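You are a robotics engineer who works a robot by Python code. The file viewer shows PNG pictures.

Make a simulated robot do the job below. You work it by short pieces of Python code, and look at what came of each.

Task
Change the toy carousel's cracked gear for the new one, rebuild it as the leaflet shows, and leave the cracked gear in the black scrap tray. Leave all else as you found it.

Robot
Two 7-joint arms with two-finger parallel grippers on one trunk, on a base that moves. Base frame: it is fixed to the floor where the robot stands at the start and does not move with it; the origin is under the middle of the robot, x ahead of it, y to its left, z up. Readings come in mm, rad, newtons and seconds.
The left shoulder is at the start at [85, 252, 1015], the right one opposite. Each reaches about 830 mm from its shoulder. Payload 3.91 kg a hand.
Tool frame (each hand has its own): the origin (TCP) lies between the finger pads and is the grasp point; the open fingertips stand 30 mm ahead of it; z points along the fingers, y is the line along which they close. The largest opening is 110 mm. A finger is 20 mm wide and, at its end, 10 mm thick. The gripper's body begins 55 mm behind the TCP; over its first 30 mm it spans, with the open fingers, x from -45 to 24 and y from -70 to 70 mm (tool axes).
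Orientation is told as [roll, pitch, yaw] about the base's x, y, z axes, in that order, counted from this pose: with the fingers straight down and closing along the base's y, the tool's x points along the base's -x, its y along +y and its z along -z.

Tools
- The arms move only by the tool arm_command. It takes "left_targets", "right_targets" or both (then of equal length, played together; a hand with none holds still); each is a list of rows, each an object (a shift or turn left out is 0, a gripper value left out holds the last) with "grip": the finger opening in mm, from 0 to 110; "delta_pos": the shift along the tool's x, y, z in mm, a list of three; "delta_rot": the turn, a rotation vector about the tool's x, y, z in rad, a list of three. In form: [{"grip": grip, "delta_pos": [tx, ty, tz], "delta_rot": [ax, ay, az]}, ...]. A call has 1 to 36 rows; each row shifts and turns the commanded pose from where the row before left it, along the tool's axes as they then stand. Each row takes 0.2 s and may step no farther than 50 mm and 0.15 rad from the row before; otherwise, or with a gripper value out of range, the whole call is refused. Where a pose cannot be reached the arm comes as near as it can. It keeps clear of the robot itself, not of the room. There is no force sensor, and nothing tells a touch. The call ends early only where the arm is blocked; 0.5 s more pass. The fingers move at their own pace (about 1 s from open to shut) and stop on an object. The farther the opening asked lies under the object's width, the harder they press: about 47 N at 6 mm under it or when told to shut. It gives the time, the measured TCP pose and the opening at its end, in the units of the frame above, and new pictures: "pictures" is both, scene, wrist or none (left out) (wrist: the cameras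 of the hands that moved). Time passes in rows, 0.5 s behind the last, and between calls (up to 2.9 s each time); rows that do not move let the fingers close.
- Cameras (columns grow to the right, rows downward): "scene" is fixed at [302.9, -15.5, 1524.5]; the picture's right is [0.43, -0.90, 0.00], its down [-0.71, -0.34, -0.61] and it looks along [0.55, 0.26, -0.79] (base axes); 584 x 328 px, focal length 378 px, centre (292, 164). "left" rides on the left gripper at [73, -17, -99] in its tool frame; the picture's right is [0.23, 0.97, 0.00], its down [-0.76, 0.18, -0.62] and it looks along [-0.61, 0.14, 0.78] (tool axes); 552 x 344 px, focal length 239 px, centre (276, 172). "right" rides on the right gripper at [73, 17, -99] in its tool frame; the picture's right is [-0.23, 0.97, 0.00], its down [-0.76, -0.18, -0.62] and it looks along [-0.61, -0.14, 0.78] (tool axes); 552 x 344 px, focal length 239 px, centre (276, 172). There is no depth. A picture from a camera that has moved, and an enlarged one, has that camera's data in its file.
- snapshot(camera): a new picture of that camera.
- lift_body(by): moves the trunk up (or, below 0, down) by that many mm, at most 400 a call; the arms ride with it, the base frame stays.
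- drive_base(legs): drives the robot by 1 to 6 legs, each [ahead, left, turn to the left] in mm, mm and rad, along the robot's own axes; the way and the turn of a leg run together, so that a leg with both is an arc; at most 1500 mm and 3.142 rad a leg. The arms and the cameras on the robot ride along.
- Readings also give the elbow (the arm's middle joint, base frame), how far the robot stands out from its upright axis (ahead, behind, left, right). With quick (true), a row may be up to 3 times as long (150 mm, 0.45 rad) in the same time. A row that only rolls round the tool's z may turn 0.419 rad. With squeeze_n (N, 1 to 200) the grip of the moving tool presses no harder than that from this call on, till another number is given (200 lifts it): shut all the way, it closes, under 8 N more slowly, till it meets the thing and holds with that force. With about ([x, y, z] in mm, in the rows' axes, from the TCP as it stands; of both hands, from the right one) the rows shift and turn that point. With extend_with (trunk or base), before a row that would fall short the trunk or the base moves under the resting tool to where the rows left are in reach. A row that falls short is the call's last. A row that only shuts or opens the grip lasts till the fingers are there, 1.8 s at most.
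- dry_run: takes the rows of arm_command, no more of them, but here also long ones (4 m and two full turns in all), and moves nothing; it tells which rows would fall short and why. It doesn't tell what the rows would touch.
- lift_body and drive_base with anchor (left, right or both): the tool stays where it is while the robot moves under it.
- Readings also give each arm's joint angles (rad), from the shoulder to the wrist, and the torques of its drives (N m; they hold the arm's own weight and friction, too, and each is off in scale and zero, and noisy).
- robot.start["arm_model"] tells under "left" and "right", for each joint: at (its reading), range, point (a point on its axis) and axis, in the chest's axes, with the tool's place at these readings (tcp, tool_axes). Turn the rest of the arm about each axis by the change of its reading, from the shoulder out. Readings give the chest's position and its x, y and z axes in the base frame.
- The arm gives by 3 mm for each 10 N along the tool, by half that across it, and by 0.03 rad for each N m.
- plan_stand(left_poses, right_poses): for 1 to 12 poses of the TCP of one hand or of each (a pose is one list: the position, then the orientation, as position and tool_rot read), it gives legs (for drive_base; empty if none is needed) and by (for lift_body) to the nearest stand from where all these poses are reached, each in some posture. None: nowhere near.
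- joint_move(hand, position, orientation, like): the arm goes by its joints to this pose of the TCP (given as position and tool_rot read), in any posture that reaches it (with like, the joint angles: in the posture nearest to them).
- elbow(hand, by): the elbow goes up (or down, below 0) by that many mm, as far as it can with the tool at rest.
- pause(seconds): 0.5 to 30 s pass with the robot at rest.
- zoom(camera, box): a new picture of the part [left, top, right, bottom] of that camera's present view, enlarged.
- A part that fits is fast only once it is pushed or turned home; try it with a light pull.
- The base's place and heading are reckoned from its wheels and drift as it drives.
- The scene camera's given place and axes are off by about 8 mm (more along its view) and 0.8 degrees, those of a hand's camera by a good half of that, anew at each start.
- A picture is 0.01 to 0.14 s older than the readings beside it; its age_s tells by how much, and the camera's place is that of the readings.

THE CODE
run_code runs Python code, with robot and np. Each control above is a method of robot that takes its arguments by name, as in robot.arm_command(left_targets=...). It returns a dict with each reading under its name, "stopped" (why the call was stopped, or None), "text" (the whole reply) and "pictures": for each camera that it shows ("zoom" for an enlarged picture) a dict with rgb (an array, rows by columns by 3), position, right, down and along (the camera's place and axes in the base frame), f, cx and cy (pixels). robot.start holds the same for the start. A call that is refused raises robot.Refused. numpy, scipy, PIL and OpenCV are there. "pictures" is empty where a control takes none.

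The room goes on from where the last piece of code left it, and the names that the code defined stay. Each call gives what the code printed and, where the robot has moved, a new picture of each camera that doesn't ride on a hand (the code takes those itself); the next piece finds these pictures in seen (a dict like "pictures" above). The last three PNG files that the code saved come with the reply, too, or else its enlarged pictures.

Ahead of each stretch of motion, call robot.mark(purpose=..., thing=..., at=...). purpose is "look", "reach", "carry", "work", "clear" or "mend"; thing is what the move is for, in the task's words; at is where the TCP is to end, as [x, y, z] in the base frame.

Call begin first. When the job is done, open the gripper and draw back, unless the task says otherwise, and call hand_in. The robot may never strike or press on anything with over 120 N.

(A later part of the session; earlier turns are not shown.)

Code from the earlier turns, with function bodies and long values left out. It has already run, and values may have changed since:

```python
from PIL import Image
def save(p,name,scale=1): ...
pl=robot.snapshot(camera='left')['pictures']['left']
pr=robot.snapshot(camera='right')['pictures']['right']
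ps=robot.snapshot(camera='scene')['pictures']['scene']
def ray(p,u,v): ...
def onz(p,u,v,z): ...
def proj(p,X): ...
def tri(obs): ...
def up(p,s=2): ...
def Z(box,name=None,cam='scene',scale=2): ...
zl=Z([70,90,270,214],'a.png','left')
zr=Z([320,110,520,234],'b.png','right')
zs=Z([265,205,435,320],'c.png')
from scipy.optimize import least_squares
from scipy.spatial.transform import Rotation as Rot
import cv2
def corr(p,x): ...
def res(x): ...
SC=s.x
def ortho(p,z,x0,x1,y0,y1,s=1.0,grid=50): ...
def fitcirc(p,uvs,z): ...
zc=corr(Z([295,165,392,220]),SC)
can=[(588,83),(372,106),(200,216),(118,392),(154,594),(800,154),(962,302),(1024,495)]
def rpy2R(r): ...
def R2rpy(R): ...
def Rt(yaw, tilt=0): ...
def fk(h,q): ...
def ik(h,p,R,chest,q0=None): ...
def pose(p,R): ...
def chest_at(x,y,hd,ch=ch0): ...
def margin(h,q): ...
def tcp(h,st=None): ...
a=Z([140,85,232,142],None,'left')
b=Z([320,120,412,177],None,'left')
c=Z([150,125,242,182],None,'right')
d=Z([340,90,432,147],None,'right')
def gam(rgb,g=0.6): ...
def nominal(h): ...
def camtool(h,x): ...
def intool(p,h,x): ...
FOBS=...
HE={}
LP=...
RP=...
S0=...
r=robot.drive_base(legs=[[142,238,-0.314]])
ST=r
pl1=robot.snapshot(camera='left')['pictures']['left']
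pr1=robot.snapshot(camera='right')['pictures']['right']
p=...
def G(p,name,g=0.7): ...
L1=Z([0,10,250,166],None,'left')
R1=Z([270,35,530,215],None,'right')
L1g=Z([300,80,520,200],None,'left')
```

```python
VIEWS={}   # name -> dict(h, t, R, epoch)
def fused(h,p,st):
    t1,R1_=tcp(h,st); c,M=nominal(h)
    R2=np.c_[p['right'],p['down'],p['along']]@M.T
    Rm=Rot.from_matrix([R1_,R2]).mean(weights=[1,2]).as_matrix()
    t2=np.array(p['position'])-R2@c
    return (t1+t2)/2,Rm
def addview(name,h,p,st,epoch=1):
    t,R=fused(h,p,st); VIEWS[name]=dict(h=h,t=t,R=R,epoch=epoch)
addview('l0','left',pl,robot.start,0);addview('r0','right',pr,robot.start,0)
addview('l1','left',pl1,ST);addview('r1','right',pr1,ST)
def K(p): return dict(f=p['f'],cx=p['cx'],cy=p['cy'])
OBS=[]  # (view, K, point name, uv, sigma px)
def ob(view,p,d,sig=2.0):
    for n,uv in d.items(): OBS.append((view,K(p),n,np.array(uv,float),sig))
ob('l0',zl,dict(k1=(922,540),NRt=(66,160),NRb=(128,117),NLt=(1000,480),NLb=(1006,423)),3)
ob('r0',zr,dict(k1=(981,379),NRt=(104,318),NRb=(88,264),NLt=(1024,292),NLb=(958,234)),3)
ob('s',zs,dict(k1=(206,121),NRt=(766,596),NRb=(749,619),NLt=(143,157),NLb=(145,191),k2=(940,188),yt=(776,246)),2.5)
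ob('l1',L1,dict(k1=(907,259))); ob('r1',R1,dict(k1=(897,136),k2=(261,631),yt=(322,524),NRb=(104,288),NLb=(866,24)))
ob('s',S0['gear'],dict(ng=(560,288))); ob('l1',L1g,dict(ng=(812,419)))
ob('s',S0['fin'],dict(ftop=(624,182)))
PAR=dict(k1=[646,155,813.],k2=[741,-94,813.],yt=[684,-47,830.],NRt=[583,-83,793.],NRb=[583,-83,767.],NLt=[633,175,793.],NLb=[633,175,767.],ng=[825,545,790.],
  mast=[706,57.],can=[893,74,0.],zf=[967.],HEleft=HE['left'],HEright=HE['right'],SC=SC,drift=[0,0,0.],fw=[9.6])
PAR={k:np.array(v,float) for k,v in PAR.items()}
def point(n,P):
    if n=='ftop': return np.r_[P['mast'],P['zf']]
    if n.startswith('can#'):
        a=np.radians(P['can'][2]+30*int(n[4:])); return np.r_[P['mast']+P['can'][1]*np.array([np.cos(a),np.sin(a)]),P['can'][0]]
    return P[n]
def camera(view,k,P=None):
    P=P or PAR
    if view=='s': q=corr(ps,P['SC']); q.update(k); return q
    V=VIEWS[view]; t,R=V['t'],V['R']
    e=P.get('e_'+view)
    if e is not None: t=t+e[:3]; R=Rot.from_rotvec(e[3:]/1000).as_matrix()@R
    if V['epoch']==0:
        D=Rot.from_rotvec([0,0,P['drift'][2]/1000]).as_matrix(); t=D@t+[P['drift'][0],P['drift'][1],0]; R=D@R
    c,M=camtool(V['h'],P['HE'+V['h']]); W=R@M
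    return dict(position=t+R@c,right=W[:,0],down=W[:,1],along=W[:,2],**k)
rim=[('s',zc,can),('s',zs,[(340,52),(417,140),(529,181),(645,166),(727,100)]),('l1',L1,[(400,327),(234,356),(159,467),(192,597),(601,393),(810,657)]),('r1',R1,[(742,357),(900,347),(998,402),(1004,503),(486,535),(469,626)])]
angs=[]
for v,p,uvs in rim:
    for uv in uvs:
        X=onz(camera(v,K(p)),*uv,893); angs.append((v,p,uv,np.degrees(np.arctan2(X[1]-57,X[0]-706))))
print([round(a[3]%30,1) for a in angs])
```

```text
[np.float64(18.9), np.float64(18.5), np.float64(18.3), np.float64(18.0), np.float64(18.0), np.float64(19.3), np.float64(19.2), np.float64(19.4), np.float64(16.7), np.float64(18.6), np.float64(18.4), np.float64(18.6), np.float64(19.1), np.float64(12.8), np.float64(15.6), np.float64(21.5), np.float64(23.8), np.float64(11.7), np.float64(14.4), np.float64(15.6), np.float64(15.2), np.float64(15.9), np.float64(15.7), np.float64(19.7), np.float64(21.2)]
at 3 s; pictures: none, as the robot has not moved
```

```python
PAR['can'][2]=18
for v,p,uv,a_ in angs: OBS.append((v,K(p),'can#%d'%(round((a_-18)/30)%12),np.array(uv,float),2.0))
EXTRA=[]
def solve(verbose=True,thr=2.0):
    used=sorted({o[0] for o in OBS if o[0]!='s'})
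    for v in used: PAR.setdefault('e_'+v,np.zeros(6))
    keys=list(PAR); sizes=[len(PAR[k]) for k in keys]; off=np.r_[0,np.cumsum(sizes)]
    x0=np.concatenate([PAR[k] for k in keys])
    def un(x): return {k:x[off[i]:off[i+1]] for i,k in enumerate(keys)}
    def f(x):
        P=un(x); r=[]; cache={}
        for v,k,n,uv,s in OBS:
            if v not in cache: cache[v]=camera(v,{},P)
            r.append((proj({**cache[v],**k},point(n,P))-uv)/s)
        for h in FOBS:
            for p,X,uv in FOBS[h]:
                X=np.array(X,float); X[0]=np.sign(X[0])*P['fw'][0]
                r.append((proj(intool(p,h,P['HE'+h]),X)-uv)/5)
            r+= [P['HE'+h][:3]/3,P['HE'+h][3:]/6]
        r+=[P['SC'][:3]/6,P['SC'][3:]/10,P['drift']/[10,10,15]]
        for k in keys:
            if k.startswith('e_'): r+=[P[k][:3]/0.3,P[k][3:]/0.8]
        r.append([(P['k1'][2]-P['k2'][2])/0.2,(P['NRt'][2]-P['NLt'][2])/0.3,(P['NRb'][2]-P['NLb'][2])/0.3])
        for e in EXTRA: r.append(e(P))
        r.append((x-x0)/1000)
        return np.concatenate(r)
    s=least_squares(f,x0,loss='soft_l1',f_scale=2.0); P=un(s.x); PAR.update({k:v.copy() for k,v in P.items()})
    sd=un(np.sqrt(np.diag(np.linalg.inv(s.jac.T@s.jac))))
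    if verbose:
        for k in keys:
            if not k.startswith('e_'): print(k,PAR[k],'+-',sd[k])
        rr=s.fun[:2*len(OBS)].reshape(-1,2); print('rms',np.sqrt((rr**2).mean()))
        for o,e in zip(OBS,rr):
            if np.abs(e).max()>thr: print('  off',o[0],o[2],e*o[4])
solve()
```

```text
k1 [654.31 161.21 805.57] +- [1.   0.58 1.63]
k2 [750.08 -92.92 805.57] +- [1.66 1.21 1.64]
yt [692.73 -44.72 820.88] +- [3.5  1.01 4.89]
NRt [588.65 -81.74 786.05] +- [1.25 1.11 2.08]
NRb [589.03 -81.27 758.44] +- [1.19 1.09 2.31]
NLt [640.48 181.3  786.09] +- [1.43 1.01 2.09]
NLb [639.56 181.26 758.46] +- [1.38 1.01 2.32]
ng [834.84 553.54 774.57] +- [15.42 17.58 21.18]
mast [713.67  61.39] +- [0.93 0.56]
can [888.28  75.31  18.79] +- [1.03 0.27 0.15]
zf [963.04] +- [1.08]
HEleft [-3.53  1.63 -0.09 -2.56  6.44 -4.98] +- [0.52 0.56 0.42 2.93 3.71 2.25]
HEright [ 0.35 -1.08 -0.39  0.61  1.86  2.99] +- [0.45 0.49 0.39 2.55 3.09 2.1 ]
SC [ 3.91 -4.24 -1.06 -9.17 -6.57 13.58] +- [2.44 2.23 2.15 2.66 3.49 2.46]
drift [-0.27  2.79 -0.6 ] +- [1.15 2.63 3.8 ]
fw [9.51] +- [0.1]
rms 0.6630322831016546
  off l1 can#7 [ 0.75 -5.4 ]
at 3 s; pictures: none, as the robot has not moved
```

```python
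def circ3(c,z,r,n=60):
    a=np.linspace(0,2*np.pi,n); return np.c_[c[0]+r*np.cos(a),c[1]+r*np.sin(a),np.full(n,z)]
def draw(im,cam,P,col=(0,255,255),dots=False):
    uv=proj(cam,P)-0.5
    if dots:
        for u,v in np.atleast_2d(uv): cv2.circle(im,(int(round(u)),int(round(v))),2,col,-1)
    else: cv2.polylines(im,[np.round(uv*16).astype(np.int32)],False,col,1,cv2.LINE_AA,4)
def axisfit(cam,c,uvs):
    # height and radius of a circle about the vertical axis at c
    f=lambda x:[np.linalg.norm(onz(cam,u,v,x[0])[:2]-c)-x[1] for u,v in uvs]
    s=least_squares(f,[cam['position'][2]-300 if cam['position'][2]<1400 else 900,10]); return s.x,np.abs(s.fun).max()
cf=camera('s',K(S0['fin'])); M=PAR['mast']
print('hub bottom',axisfit(cf,M,[(494,400),(530,450),(582,467),(635,455),(665,410)]))
print('hub top',axisfit(cf,M,[(502,345),(540,405),(590,420),(640,405),(677,350)]))
print('neck bottom',axisfit(cf,M,[(523,345),(545,380),(590,398),(635,385),(659,355)]))
print('bulb top',axisfit(cf,M,[(515,230),(545,175),(605,156),(670,175),(708,245)]))
print('bulb low',axisfit(cf,M,[(510,270),(535,325),(600,356),(665,345),(700,295)]))
im=gam(S0['fin']['rgb']).copy()
for z,r_ in[(963,2.4),(950,11.3),(938,11.3),(920,8),(920,11),(905,11),(888.3,75.3)]: draw(im,cf,circ3(M,z,r_))
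Image.fromarray(im[100:520,400:800]).resize((1000,1050),Image.LANCZOS).save('a.png')
```

```text
hub bottom (array([903.74,  14.15]), np.float64(0.17589707288163758))
hub top (array([917.75,  13.99]), np.float64(0.6620512583720597))
neck bottom (array([919.55,  11.02]), np.float64(0.2897831917204865))
bulb top (array([949.09,  14.99]), np.float64(0.2812064047873424))
bulb low (array([872.57,  39.17]), np.float64(10.322512521693739))
at 3 s; pictures: a.png
```

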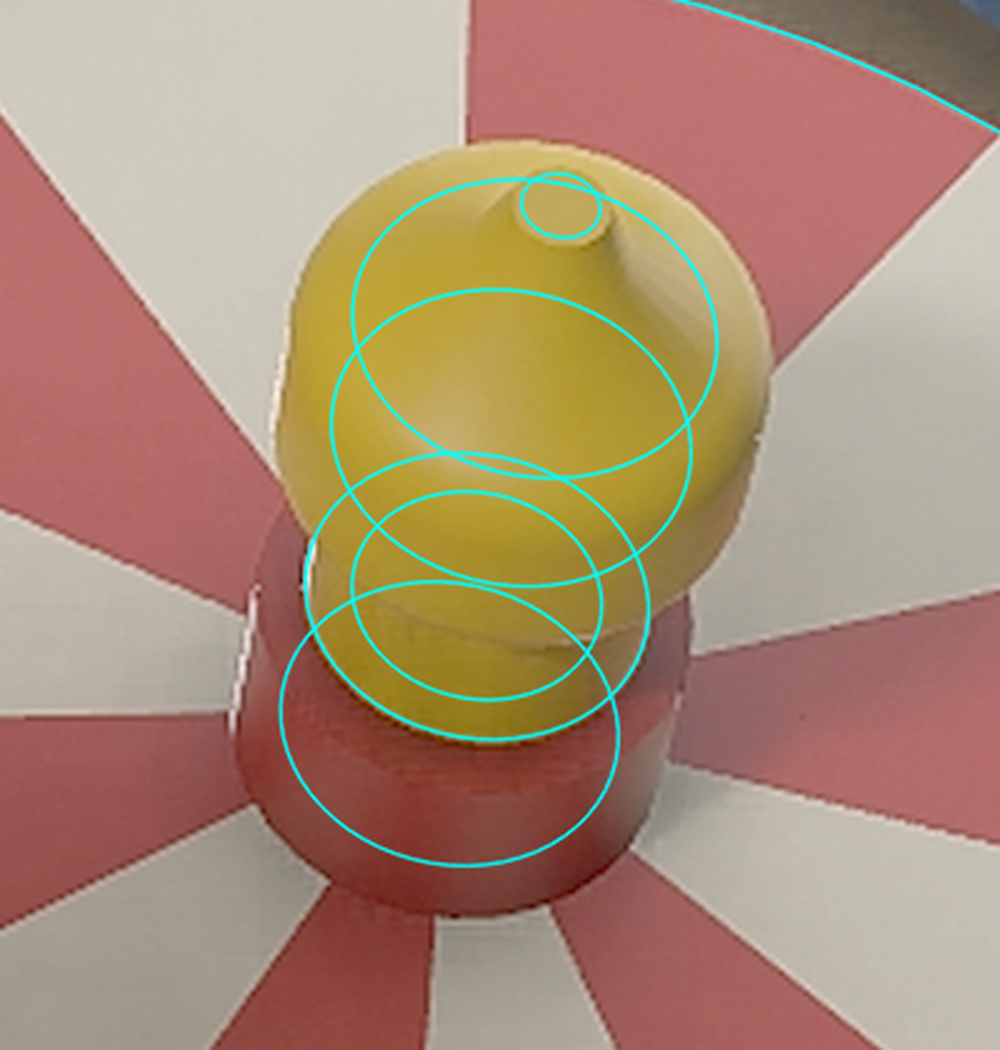

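```python
from scipy.spatial.transform import Slerp
CMD={'left':[VIEWS['l1']['t'].copy(),Rt(np.degrees(-0.3115)),110.],'right':[VIEWS['r1']['t'].copy(),Rt(np.degrees(-0.3115)),110.]}
def dense(h,wps,blend):
    # wps: (pos,R,grip,speed mm/row); None keeps the last
    P=[CMD[h][0]];Rs=[CMD[h][1]];Gs=[CMD[h][2]];V=[]
    for w in wps:
        w=list(w)+[None]*(4-len(w))
        P.append(P[-1] if w[0] is None else np.array(w[0],float));Rs.append(Rs[-1] if w[1] is None else w[1]);Gs.append(Gs[-1] if w[2] is None else w[2]);V.append(w[3] or 40.)
    pts=[];
    for i in range(len(V)):
        rv=Rot.from_matrix(Rs[i].T@Rs[i+1]).as_rotvec(); L=max(np.linalg.norm(P[i+1]-P[i]),np.linalg.norm(rv)*320,1e-3); n=max(int(np.ceil(L/0.5)),1)
        for k in range(n):
            s=k/n; pts.append([*(P[i]+s*(P[i+1]-P[i])),i+s,V[i],L/n])
    pts.append([*P[-1],len(V),V[-1],0]); A=np.array(pts)
    N=len(A); w=int(blend/0.5)
    if w>0 and len(V)>1:
        B=A.copy(); C=np.vstack([np.zeros(4),np.cumsum(A[:,:4],0)])
        for i in range(N):
            k=min(w,i,N-1-i); B[i,:4]=(C[i+k+1]-C[i-k])/(2*k+1)
        A=B
    v=A[:,4].copy(); acc=14.; v[0]=min(v[0],3);v[-1]=min(v[-1],3)
    for i in range(1,N): v[i]=min(v[i],np.sqrt(v[i-1]**2+2*acc*A[i-1,5]))
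    for i in range(N-2,-1,-1): v[i]=min(v[i],np.sqrt(v[i+1]**2+2*acc*A[i,5]))
    T=np.r_[0,np.cumsum(A[:-1,5]/((v[:-1]+v[1:])/2))]
    def at(t):
        a=[np.interp(t,T,A[:,j]) for j in range(4)]; i=min(int(a[3]),len(V)-1); s=a[3]-i
        R=Rs[i]@Rot.from_rotvec(s*Rot.from_matrix(Rs[i].T@Rs[i+1]).as_rotvec()).as_matrix()
        return np.array(a[:3]),R,Gs[i+1]
    return T[-1],at
def plan(paths,blend=15):
    D={h:dense(h,w,blend) for h,w in paths.items()}
    n=max(1,int(np.ceil(max(d[0] for d in D.values())-0.05))); out={};poses={}
    for h,(T,at) in D.items():
        p,R=CMD[h][0],CMD[h][1]; rows=[];poses[h]=[]
        for k in range(1,n+1):
            p2,R2,g=at(T*k/n); rows.append(dict(grip=float(g),delta_pos=[float(x) for x in R.T@(p2-p)],delta_rot=[float(x) for x in Rot.from_matrix(R.T@R2).as_rotvec()])); p,R=p2,R2; poses[h].append([p,R,g])
        out[h+'_targets']=rows
    return out,poses
def dry(blend=15,**paths):
    o,_=plan(paths,blend); print(len(list(o.values())[0]),'rows:',robot.dry_run(**o)['text'])
LOG=[]; PIC={}; MEAS={}; NV=[1]
def after(r,hands):
    global ST
    ST=r; NV[0]+=1
    if r['stopped']: print('STOPPED',r['stopped'])
    for h in hands:
        p=robot.snapshot(camera=h)['pictures'][h]; PIC[h]=p; name=h[0]+str(NV[0]); addview(name,h,p,r); VIEWS[name]['pic']=p
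        t,R=VIEWS[name]['t'],VIEWS[name]['R']; MEAS[h]=(t,R,name)
        e=t-CMD[h][0]; er=1000*Rot.from_matrix(R@CMD[h][1].T).as_rotvec()
        LOG.append((h,name,CMD[h][0].copy(),e,er,r[h+'_grip_width'],r[h+'_joint angles'],r[h+'_joint torques']))
        print(name,'t=%.1f'%r['time'],'at',t,'err',e,'mrad',er,'grip',r[h+'_grip_width'],'q',np.array(r[h+'_joint angles']),'tau',np.array(r[h+'_joint torques']))
def move(blend=15,kw={},**paths):
    o,poses=plan(paths,blend); n=len(list(o.values())[0])
    for i in range(0,n,36):
        r=robot.arm_command(**{k:v[i:i+36] for k,v in o.items()},**kw)
        for h in paths: CMD[h]=poses[h][min(i+35,n-1)]
        if r['stopped']: print(r['text']); break
    after(r,list(paths)); return r
def grip(h,g,squeeze=None,hold=0):
    kw={} if squeeze is None else dict(squeeze_n=squeeze)
    r=robot.arm_command(**{h+'_targets':[dict(grip=float(g))]*(1+hold)},**kw); CMD[h][2]=g; after(r,[h]); return r
def mark(purpose,thing,at): robot.mark(purpose=purpose,thing=thing,at=[float(round(x,1)) for x in at])
def u(deg): return np.array([np.cos(np.radians(deg)),np.sin(np.radians(deg)),0])
MX=np.r_[PAR['mast'],0]; UP=np.array([0,0,1.])
wl=[(MX+1005*UP,Rt(-30),55)]; wr=[(MX-165*u(13)+935*UP,Rt(13,45),110)]
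dry(left=wl,right=wr)
```

```text
10 rows: right hand would fall short: row 10 (row 10: joint 4 at its end (1 is at the shoulder); short by 4.0 mm and 0.035 rad; the last pose is in reach with the trunk moved by -50.0 mm; with extend_with the robot looks for a place from which the rows are in reach)
at 3 s; pictures: scene
```

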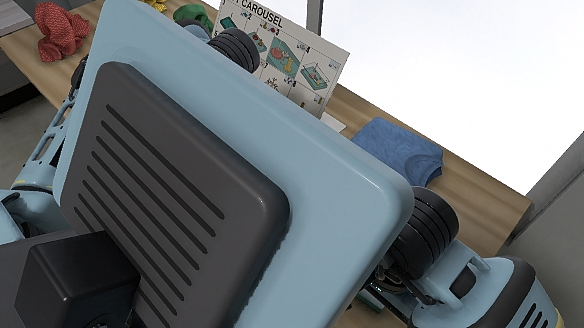

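```python
wr=[(MX-160*u(28)+935*UP,Rt(28,45),110)]
o,_=plan(dict(left=wl,right=wr)); d_=robot.dry_run(**o)['text']; print(d_)
if 'short' not in d_ or 'no row' in d_.lower():
    mark('reach','finial of the toy carousel',MX+960*UP)
    r=move(left=wl,right=wr); print(r['text'])
    G(up(PIC['left']),'a.png');G(up(PIC['right']),'b.png')
```

```text
every row is in reach
l2 t=5.7 at [ 714.02   62.05 1005.95] err [0.36 0.66 0.95] mrad [-2.01  2.14  0.09] grip 54.8 q [ 2.47  0.15 -1.45  1.23 -1.35  1.81 -2.23] tau [19.31  2.49  6.41 -0.65 -0.21 -0.27  0.19]
r2 t=5.7 at [573.29 -13.07 935.85] err [0.89 0.65 0.85] mrad [ 1.13  3.33 -3.9 ] grip 109.9 q [ 2.03  0.87 -1.19  2.43 -1.97  1.24 -2.36] tau [11.92 -0.83  5.65 -1.43 -0.69 -0.49  0.07]
time: 5.7
left_position: [713.3, 61.8, 1006.1]
left_tool_rot: [-0.002, 0.001, -0.523]
left_grip_width: 54.8
left_joint angles: [2.47, 0.154, -1.45, 1.234, -1.347, 1.815, -2.229]
left_joint torques: [19.31, 2.49, 6.41, -0.65, -0.21, -0.27, 0.19]
left_elbow: [646.1, 352.2, 1112.2]
right_position: [573.2, -13.5, 935.9]
right_tool_rot: [0.003, -0.783, 0.482]
right_grip_width: 109.9
right_joint angles: [2.026, 0.874, -1.185, 2.433, -1.967, 1.243, -2.358]
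right_joint torques: [11.92, -0.83, 5.65, -1.43, -0.69, -0.49, 0.07]
right_elbow: [330.9, -348.4, 995.2]
left joints allow a turn about the tool's z of: [0.698, -5.411]
right joints allow a turn about the tool's z of: [5.76, -0.698]
trunk travel left (down, up): [-275.0, 239.0]
robot x, y, heading: [179.8, 219.0, -0.309]
stands out: [607.0, 319.0, 343.0, 562.0]
chest position: [243.9, 195.2, 1026.5]
chest axes: [[0.7809, -0.2517, -0.5717], [0.3068, 0.9518, -0.0001], [0.5442, -0.1753, 0.8204]]
at 6 s; pictures: scene, a.png, b.png
```

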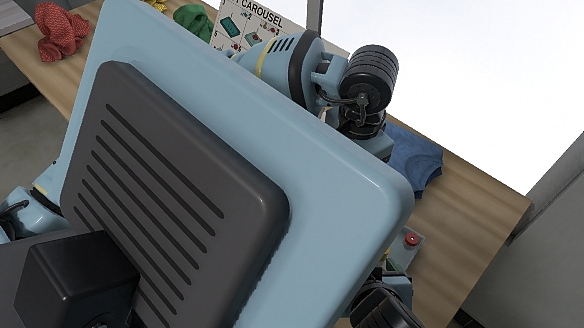

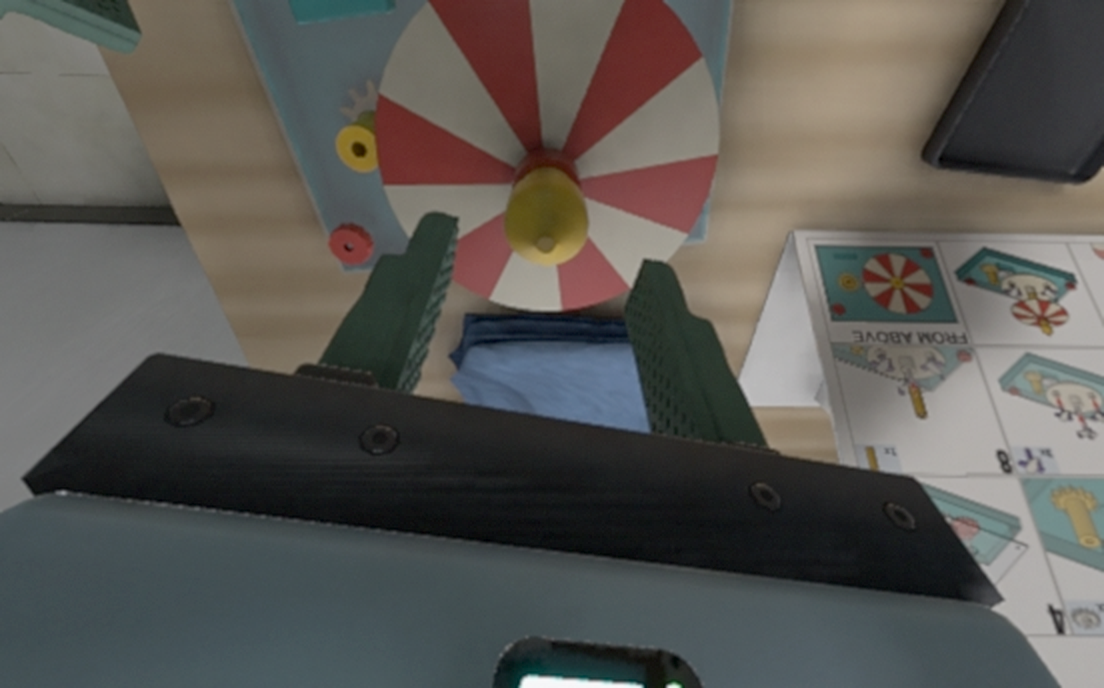

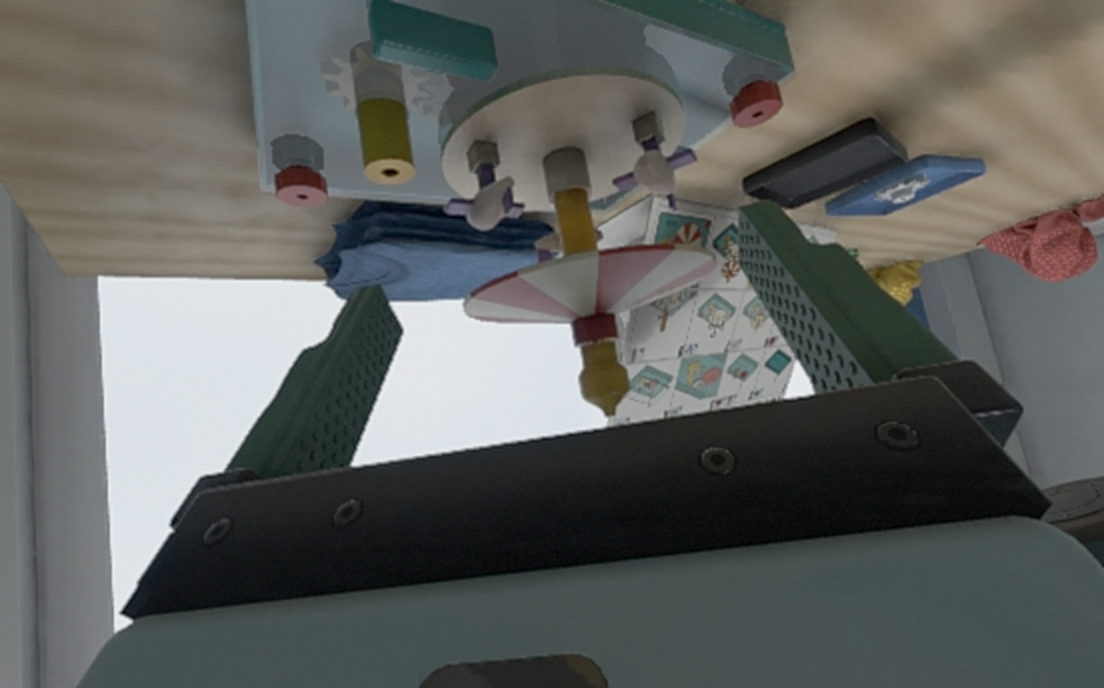

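```python
L2=Z([150,0,400,156],None,'left'); G(L2,'a.png')
R2=Z([130,0,410,174],None,'right'); G(R2,'b.png')
R2b=Z([215,60,375,220],None,'right'); Image.fromarray(gam(R2b['rgb'],.7)[::-1,::-1]).save('c.png')
```

```text
at 6 s; pictures: a.png, b.png, c.png
```

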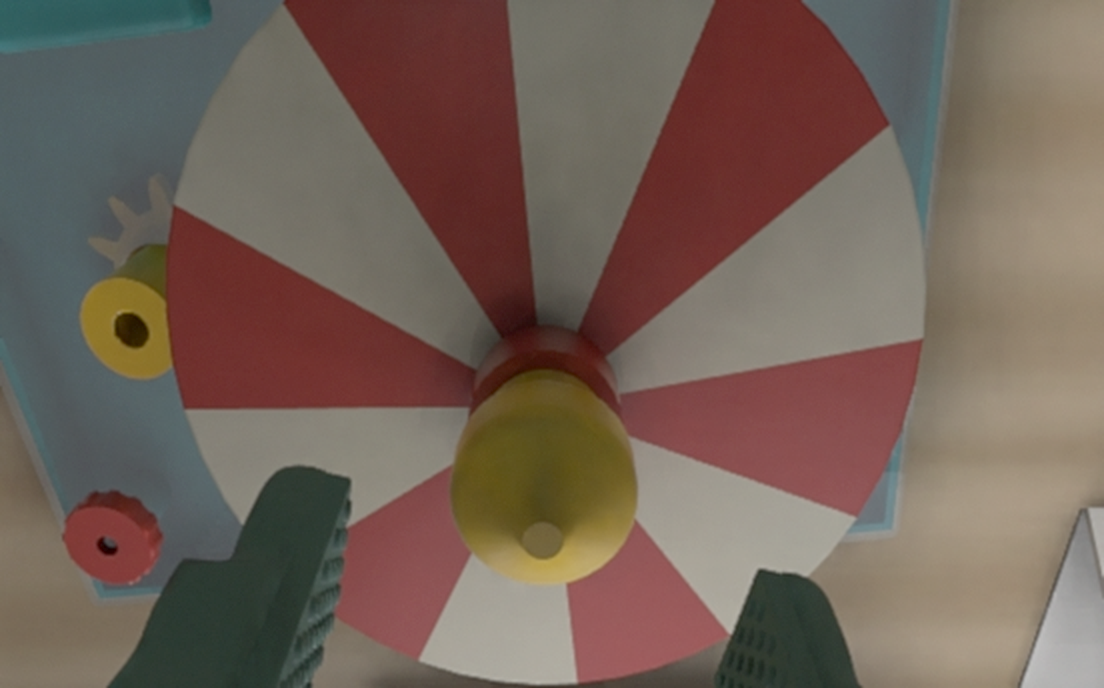

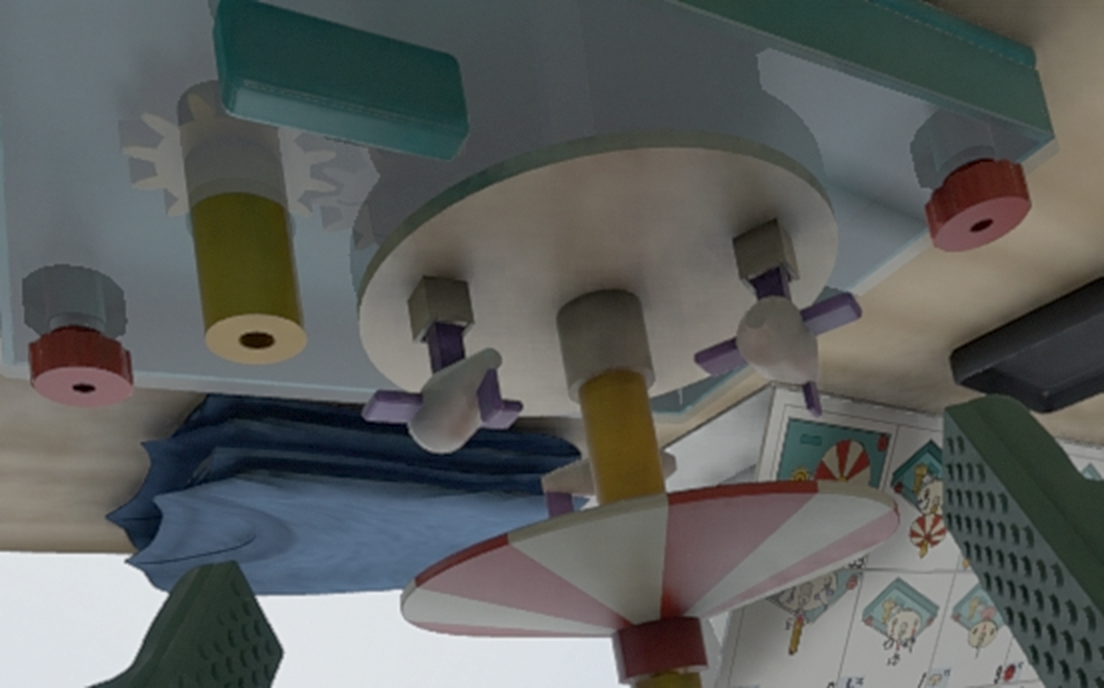

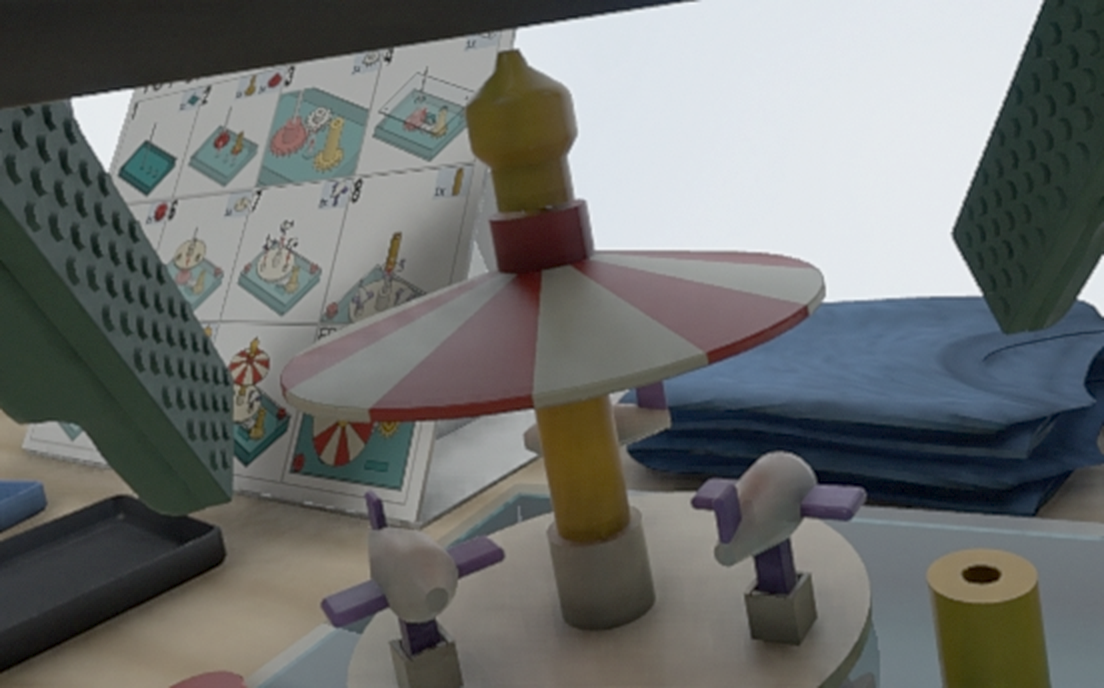

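```python
def addrim(view,p,uvs,sig=2.0):
    for uv in uvs:
        cam=camera(view,K(p)); k=int(np.argmin([np.linalg.norm(proj(cam,point('can#%d'%i,PAR))-uv) for i in range(12)]))
        OBS.append((view,K(p),'can#%d'%k,np.array(uv,float),sig))
ob('l2',L2,dict(k2=(107,545),yt=(131,329),ftop=(542,540)))
addrim('l2',L2,[(174,205),(186,409),(420,660),(578,683),(855,516),(922,339),(890,125)])
ob('r2',R2,dict(k2=(84,387),yt=(257,340),k1=(981,225),NLb=(1033,47)))
fl=lambda u,v:(1104-u,688-v)
ob('r2',R2b,dict(ftop=fl(508,51)))
addrim('r2',R2b,[fl(369,409),fl(533,394),fl(706,351)])
solve()
M=PAR['mast']; c2=camera('r2',K(R2b))
def sil(cam,c,uv):
    # closest approach of a ray to the vertical axis at c: signed radius, height
    o,d=ray(cam,*uv); s=((c-o[:2])@d[:2])/(d[:2]@d[:2]); X=o+s*d; n=np.array([-d[1],d[0]])/np.linalg.norm(d[:2]); return np.array([(X[:2]-c)@n,X[2]])
for n,uv in dict(bulb_l1=(467,100),bulb_l2=(470,142),bulb_r1=(571,92),bulb_r2=(577,132),neck_l=(497,212),neck_r=(574,203),hub_tl=(489,218),hub_tr=(584,203),hub_bl=(498,268),hub_br=(593,254),sp_l=(540,430),sp_r=(614,420),ph_tl=(547,535),ph_tr=(640,515),ph_bl=(563,612),ph_br=(654,594)).items(): print(n,sil(c2,M,fl(*uv)))
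```

```text
k1 [653.31 161.04 809.38] +- [0.58 0.49 0.85]
k2 [748.49 -90.77 809.4 ] +- [0.86 0.64 0.86]
yt [691.01 -43.08 825.57] +- [0.71 0.48 0.9 ]
NRt [588.82 -80.06 789.25] +- [1.01 0.75 1.4 ]
NRb [589.37 -79.72 761.28] +- [0.85 0.66 1.32]
NLt [640.08 181.35 789.31] +- [1.17 0.92 1.4 ]
NLb [639.51 181.54 761.27] +- [0.91 0.89 1.31]
ng [846.32 566.   758.36] +- [13.65 15.77 18.73]
mast [712.25  62.14] +- [0.42 0.3 ]
can [891.58  74.6   18.88] +- [0.55 0.18 0.11]
zf [965.27] +- [0.61]
HEleft [-3.42  2.11 -0.52  0.53  6.87 -4.19] +- [0.37 0.36 0.33 1.9  2.32 1.63]
HEright [ 0.91 -1.65 -0.67 -3.01 -0.21  1.58] +- [0.36 0.37 0.36 1.76 2.34 1.56]
SC [ 5.84 -3.6  -3.8  -8.78 -7.21 15.02] +- [2.08 2.06 1.65 2.52 2.88 2.07]
drift [ 1.65  3.67 -0.61] +- [0.84 2.49 3.71]
fw [9.55] +- [0.1]
rms 0.7231516297583203
  off l1 can#7 [ 0.93 -4.65]
  off r1 can#7 [ 5.82 -0.71]
bulb_l1 [ 13.47 954.09]
bulb_l2 [ 14.77 942.85]
bulb_r1 [-14.54 951.52]
bulb_r2 [-14.27 940.54]
neck_l [ 11.11 922.76]
neck_r [-10.07 921.41]
hub_tl [ 13.54 921.55]
hub_tr [-12.78 920.94]
hub_bl [ 13.66 907.48]
hub_br [-12.79 906.47]
sp_l [ 10.52 859.83]
sp_r [-10.48 858.43]
ph_tl [ 14.04 829.2 ]
ph_tr [-13.07 829.28]
ph_bl [ 13.63 805.45]
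ph_br [-13.09 804.87]
at 6 s; pictures: none, as the robot has not moved
```

```python
def rebase(h,a=0.6,rot=0.5):
    t,R,_=MEAS[h]; CMD[h][0]=CMD[h][0]+a*(t-CMD[h][0]); CMD[h][1]=Rot.from_rotvec(rot*Rot.from_matrix(R@CMD[h][1].T).as_rotvec()).as_matrix()@CMD[h][1]
rebase('left');rebase('right')
MX=np.r_[PAR['mast'],0]
move(left=[(MX+963*UP,Rt(-30),42,20)])
L3=Z([200,90,360,220],None,'left'); im=gam(L3['rgb'],.7).copy(); cam=camera(MEAS['left'][2],K(L3))
for z,r_ in[(965.3,2.8),(953,14.3),(941,14.3)]: draw(im,cam,circ3(MX,z,r_))
t,R,_=MEAS['left']
for y in(-21,21): draw(im,cam,np.array([t+R@[x,y,z] for x,z in[(9.55,0),(9.55,30),(-9.55,30),(-9.55,0)]]),(255,255,0))
Image.fromarray(im).save('a.png')
```

```text
l3 t=6.8 at [713.61  61.75 963.08] err [ 1.36 -0.39  0.08] mrad [-1.85  1.41 -1.07] grip 42.1 q [ 2.43  0.18 -1.51  1.31 -1.36  1.74 -2.2 ] tau [19.57  1.88  6.83 -0.61 -0.19 -0.25  0.16]
at 7 s; pictures: scene, a.png
```

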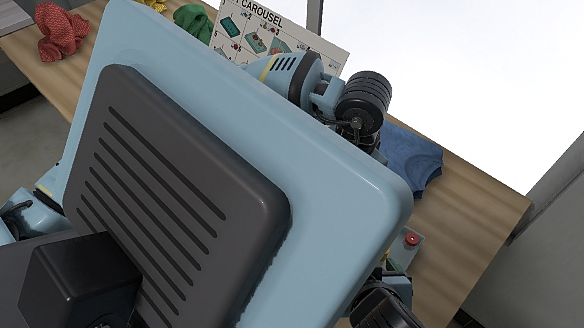

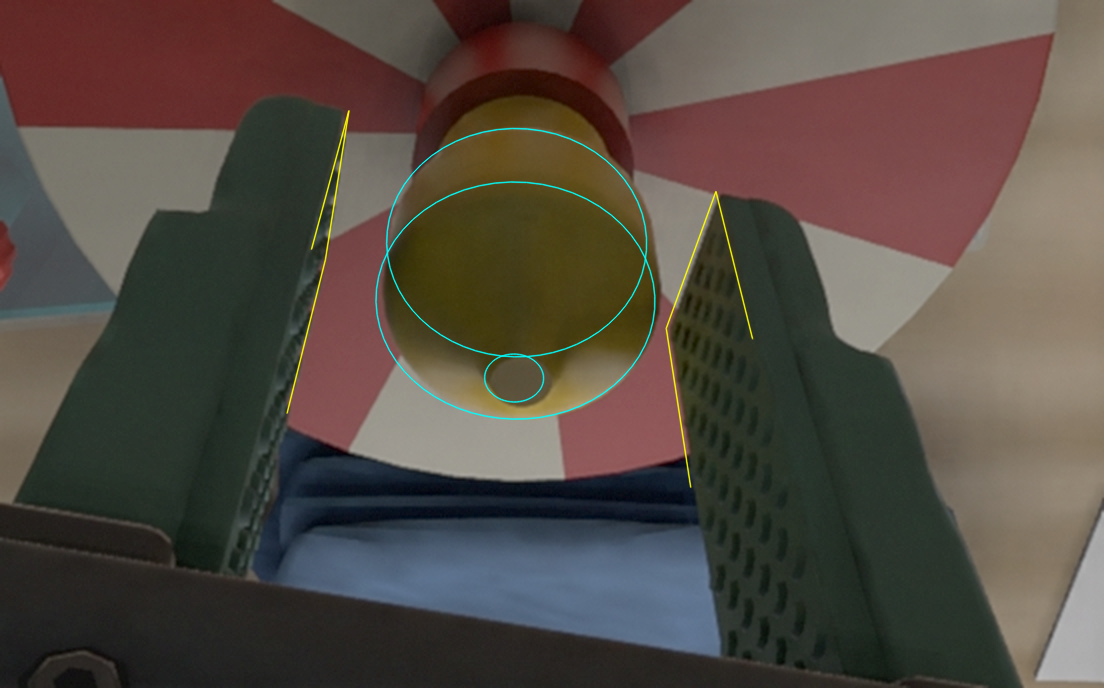

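```python
ob('l3',L3,dict(ftop=(519,380)))
addrim('l3',L3,[(349,449),(565,479),(952,267),(1053,34),(19,126)])
solve(False)
GR={}
mark('work','finial',MX+969*UP)
grip('left',0,squeeze=30)
GR['fin']=dict(cmd=[CMD['left'][0].copy(),CMD['left'][1].copy()],meas=MEAS['left'],z=Z([200,90,360,220],None,'left'))
Ra=Z([130,0,410,220],None,'right')
move(left=[(CMD['left'][0]+5*UP,None,None,3)])
Rb=Z([130,0,410,220],None,'right')
Rc=Z([250,140,350,215],None,'right')
Image.fromarray(np.vstack([gam(Ra['rgb'],.7)[::-1,::-1],gam(Rb['rgb'],.7)[::-1,::-1]])).save('a.png')
Image.fromarray(gam(Rc['rgb'],.7)[::-1,::-1]).save('b.png')
def flow(A,B,uv,w=25):
    a=cv2.cvtColor(A['rgb'],cv2.COLOR_RGB2GRAY);b=cv2.cvtColor(B['rgb'],cv2.COLOR_RGB2GRAY)
    p0=np.array(uv,np.float32).reshape(-1,1,2); p1,st,er=cv2.calcOpticalFlowPyrLK(a,b,p0,None,winSize=(2*w+1,2*w+1),maxLevel=3); return (p1-p0)[:,0]
cam=camera('r2',K(Ra)); print(flow(Ra,Rb,[proj(cam,X) for X in(PAR['k1'],PAR['k2'],PAR['yt'],MX+915*UP,MX+950*UP)]))
```

```text
l4 t=7.9 at [713.93  62.11 963.24] err [ 1.68 -0.03  0.24] mrad [-1.71  1.14 -1.05] grip 28.3 q [ 2.43  0.18 -1.51  1.31 -1.36  1.74 -2.2 ] tau [19.47  2.59  6.94 -0.17 -0.06 -0.3   0.17]
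l5 t=8.5 at [713.94  62.13 963.25] err [ 1.69 -0.01 -4.75] mrad [-0.65  2.29 -0.75] grip 28.3 q [ 2.43  0.18 -1.51  1.31 -1.36  1.74 -2.2 ] tau [24.29  1.7   9.68 -0.51  0.02 -0.2   0.26]
[[ 1.03 -0.39]
 [ 0.78  0.19]
 [ 0.65  0.18]
 [ 1.02  0.17]
 [ 0.02  1.94]]
at 9 s; pictures: scene, a.png, b.png
```

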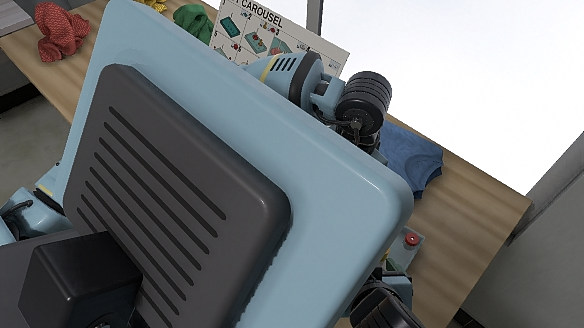

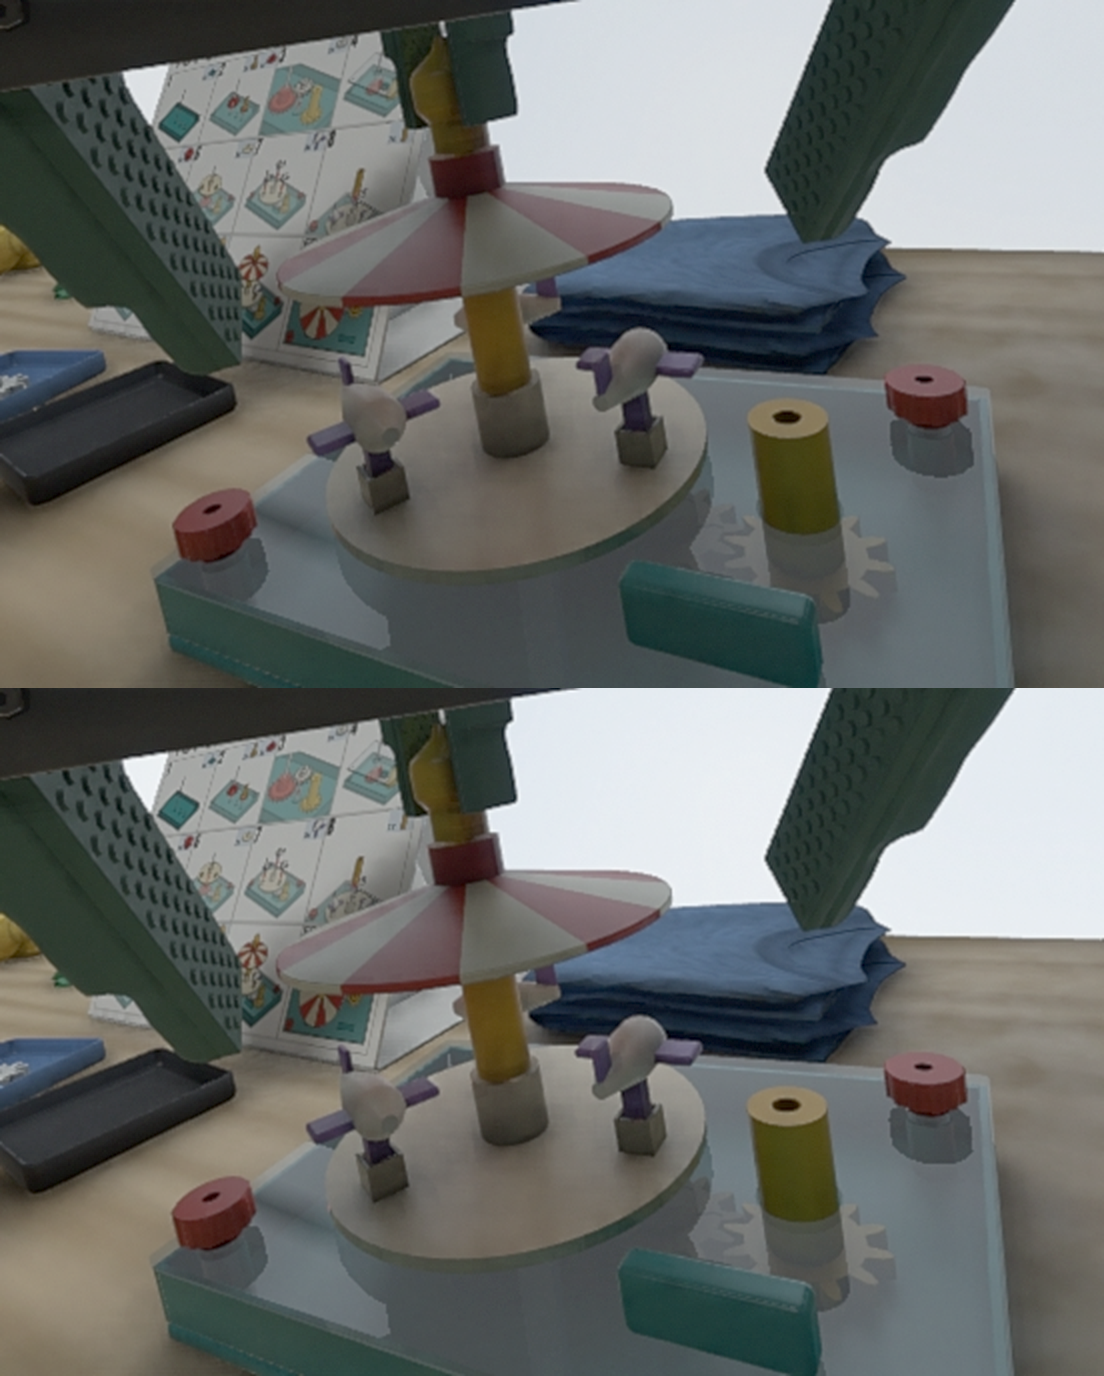

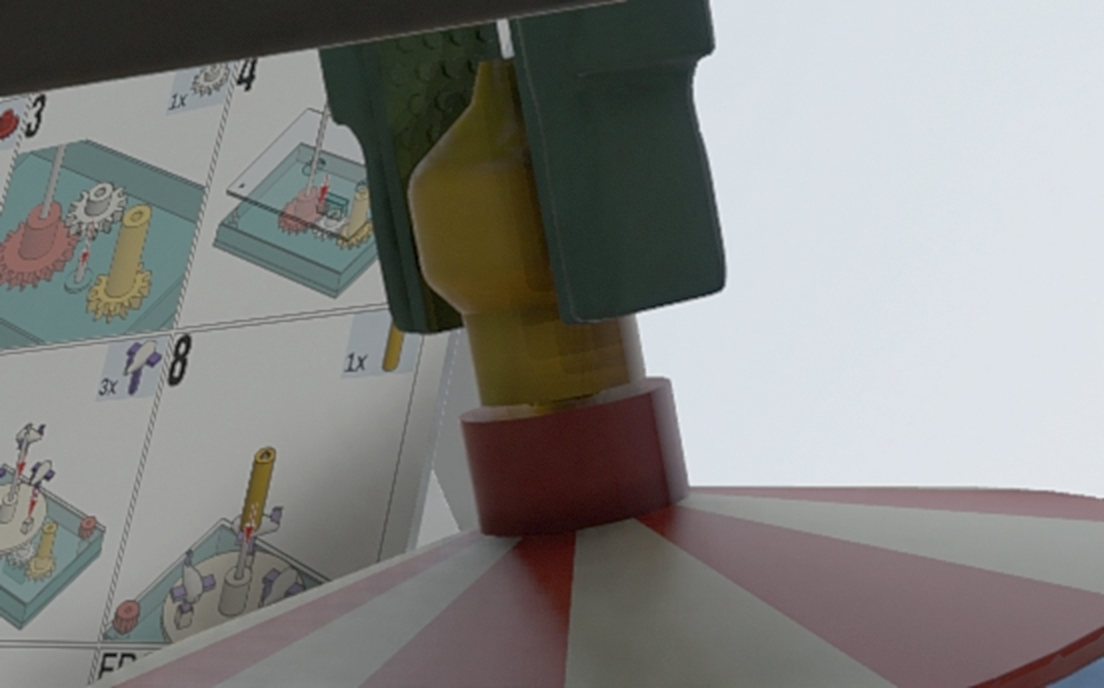

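```python
move(left=[(CMD['left'][0]+3.5*UP,None,None,3)])
Rb=Z([130,0,410,220],None,'right')
Rc=Z([250,140,350,215],None,'right')
Image.fromarray(gam(Rc['rgb'],.7)[::-1,::-1]).save('b.png')
print(flow(Ra,Rb,[proj(cam,X) for X in(PAR['k1'],PAR['k2'],PAR['yt'],MX+915*UP,MX+950*UP)]))
```

```text
l6 t=9.3 at [712.75  62.04 966.65] err [ 0.5  -0.1  -4.85] mrad [ 5.09  0.2  -0.25] grip 28.4 q [ 2.44  0.18 -1.5   1.31 -1.36  1.75 -2.2 ] tau [26.67  2.9  11.21 -1.52 -0.07 -0.28  0.15]
[[8.17 7.61]
 [6.43 1.18]
 [5.97 2.28]
 [3.01 5.91]
 [3.55 6.15]]
at 9 s; pictures: scene, b.png
```

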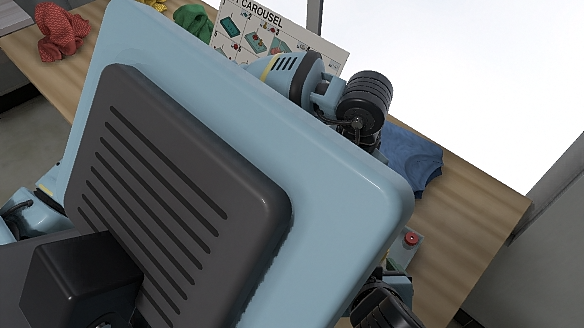

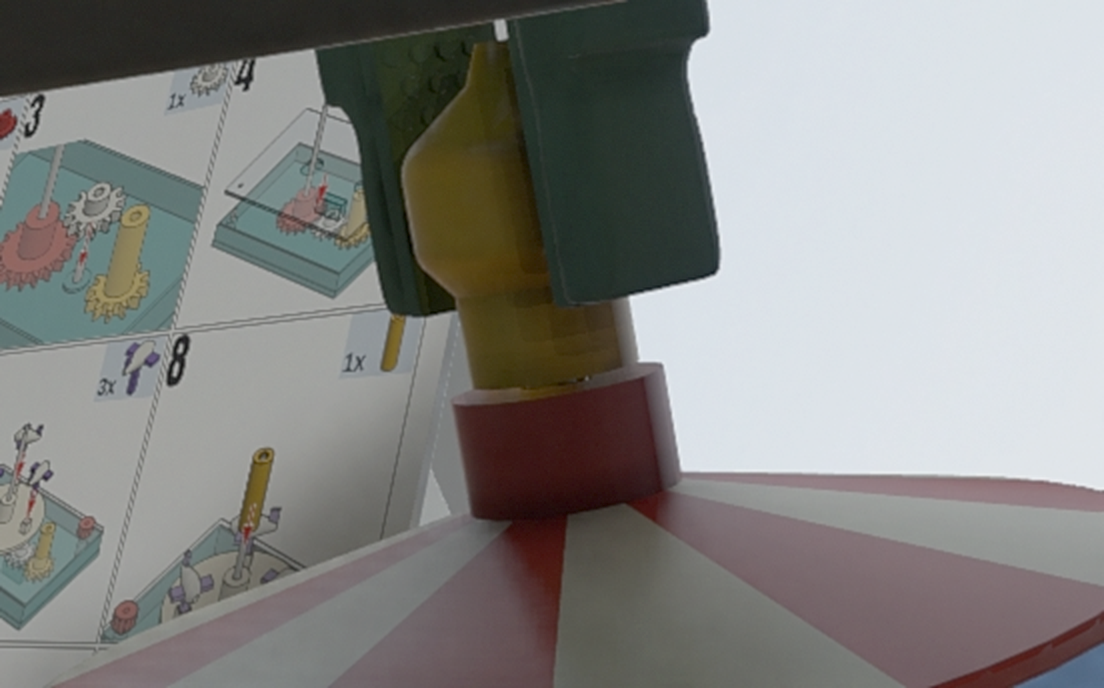

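```python
p0,Rg=GR['fin']['cmd']
mark('work','finial',p0)
move(left=[(p0+0.5*UP,None,None,4)])
Rb=Z([130,0,410,220],None,'right')
pp=[proj(cam,X) for X in(PAR['k1'],PAR['k2'],PAR['yt'],MX+915*UP,MX+950*UP)]
print(flow(Ra,Rb,pp))
La=Z([150,0,400,220],None,'left')
move(left=[(p0+0.8*UP,Rt(-20),None,25)])
Rb2=Z([130,0,410,220],None,'right')
print(flow(Ra,Rb2,pp))
Lb=Z([150,0,400,220],None,'left')
Image.fromarray(np.vstack([gam(La['rgb'],.7),gam(Lb['rgb'],.7)])).save('a.png')
Image.fromarray(np.vstack([gam(Rb['rgb'],.7)[::-1,::-1],gam(Rb2['rgb'],.7)[::-1,::-1]])).save('b.png')
```

```text
l7 t=10.0 at [714.22  64.48 963.09] err [ 1.97  2.34 -0.41] mrad [-7.82  3.3   1.04] grip 28.0 q [ 2.43  0.19 -1.5   1.32 -1.36  1.73 -2.2 ] tau [21.91  0.32  8.87 -0.41 -0.1  -1.19  0.31]
[[4.24 2.82]
 [6.16 0.14]
 [6.43 0.71]
 [3.95 0.87]
 [2.56 1.87]]
l8 t=11.2 at [713.52  62.31 963.21] err [ 1.27  0.17 -0.59] mrad [-1.11 -6.79 -9.  ] grip 28.3 q [ 2.44  0.18 -1.51  1.32 -1.36  1.73 -2.03] tau [21.25  1.8   8.28 -0.25  0.12 -0.76  0.52]
[[  6.32  -4.11]
 [  6.06   1.39]
 [  3.47   0.41]
 [  4.48  -0.6 ]
 [-23.17  53.73]]
at 11 s; pictures: scene, a.png, b.png
```

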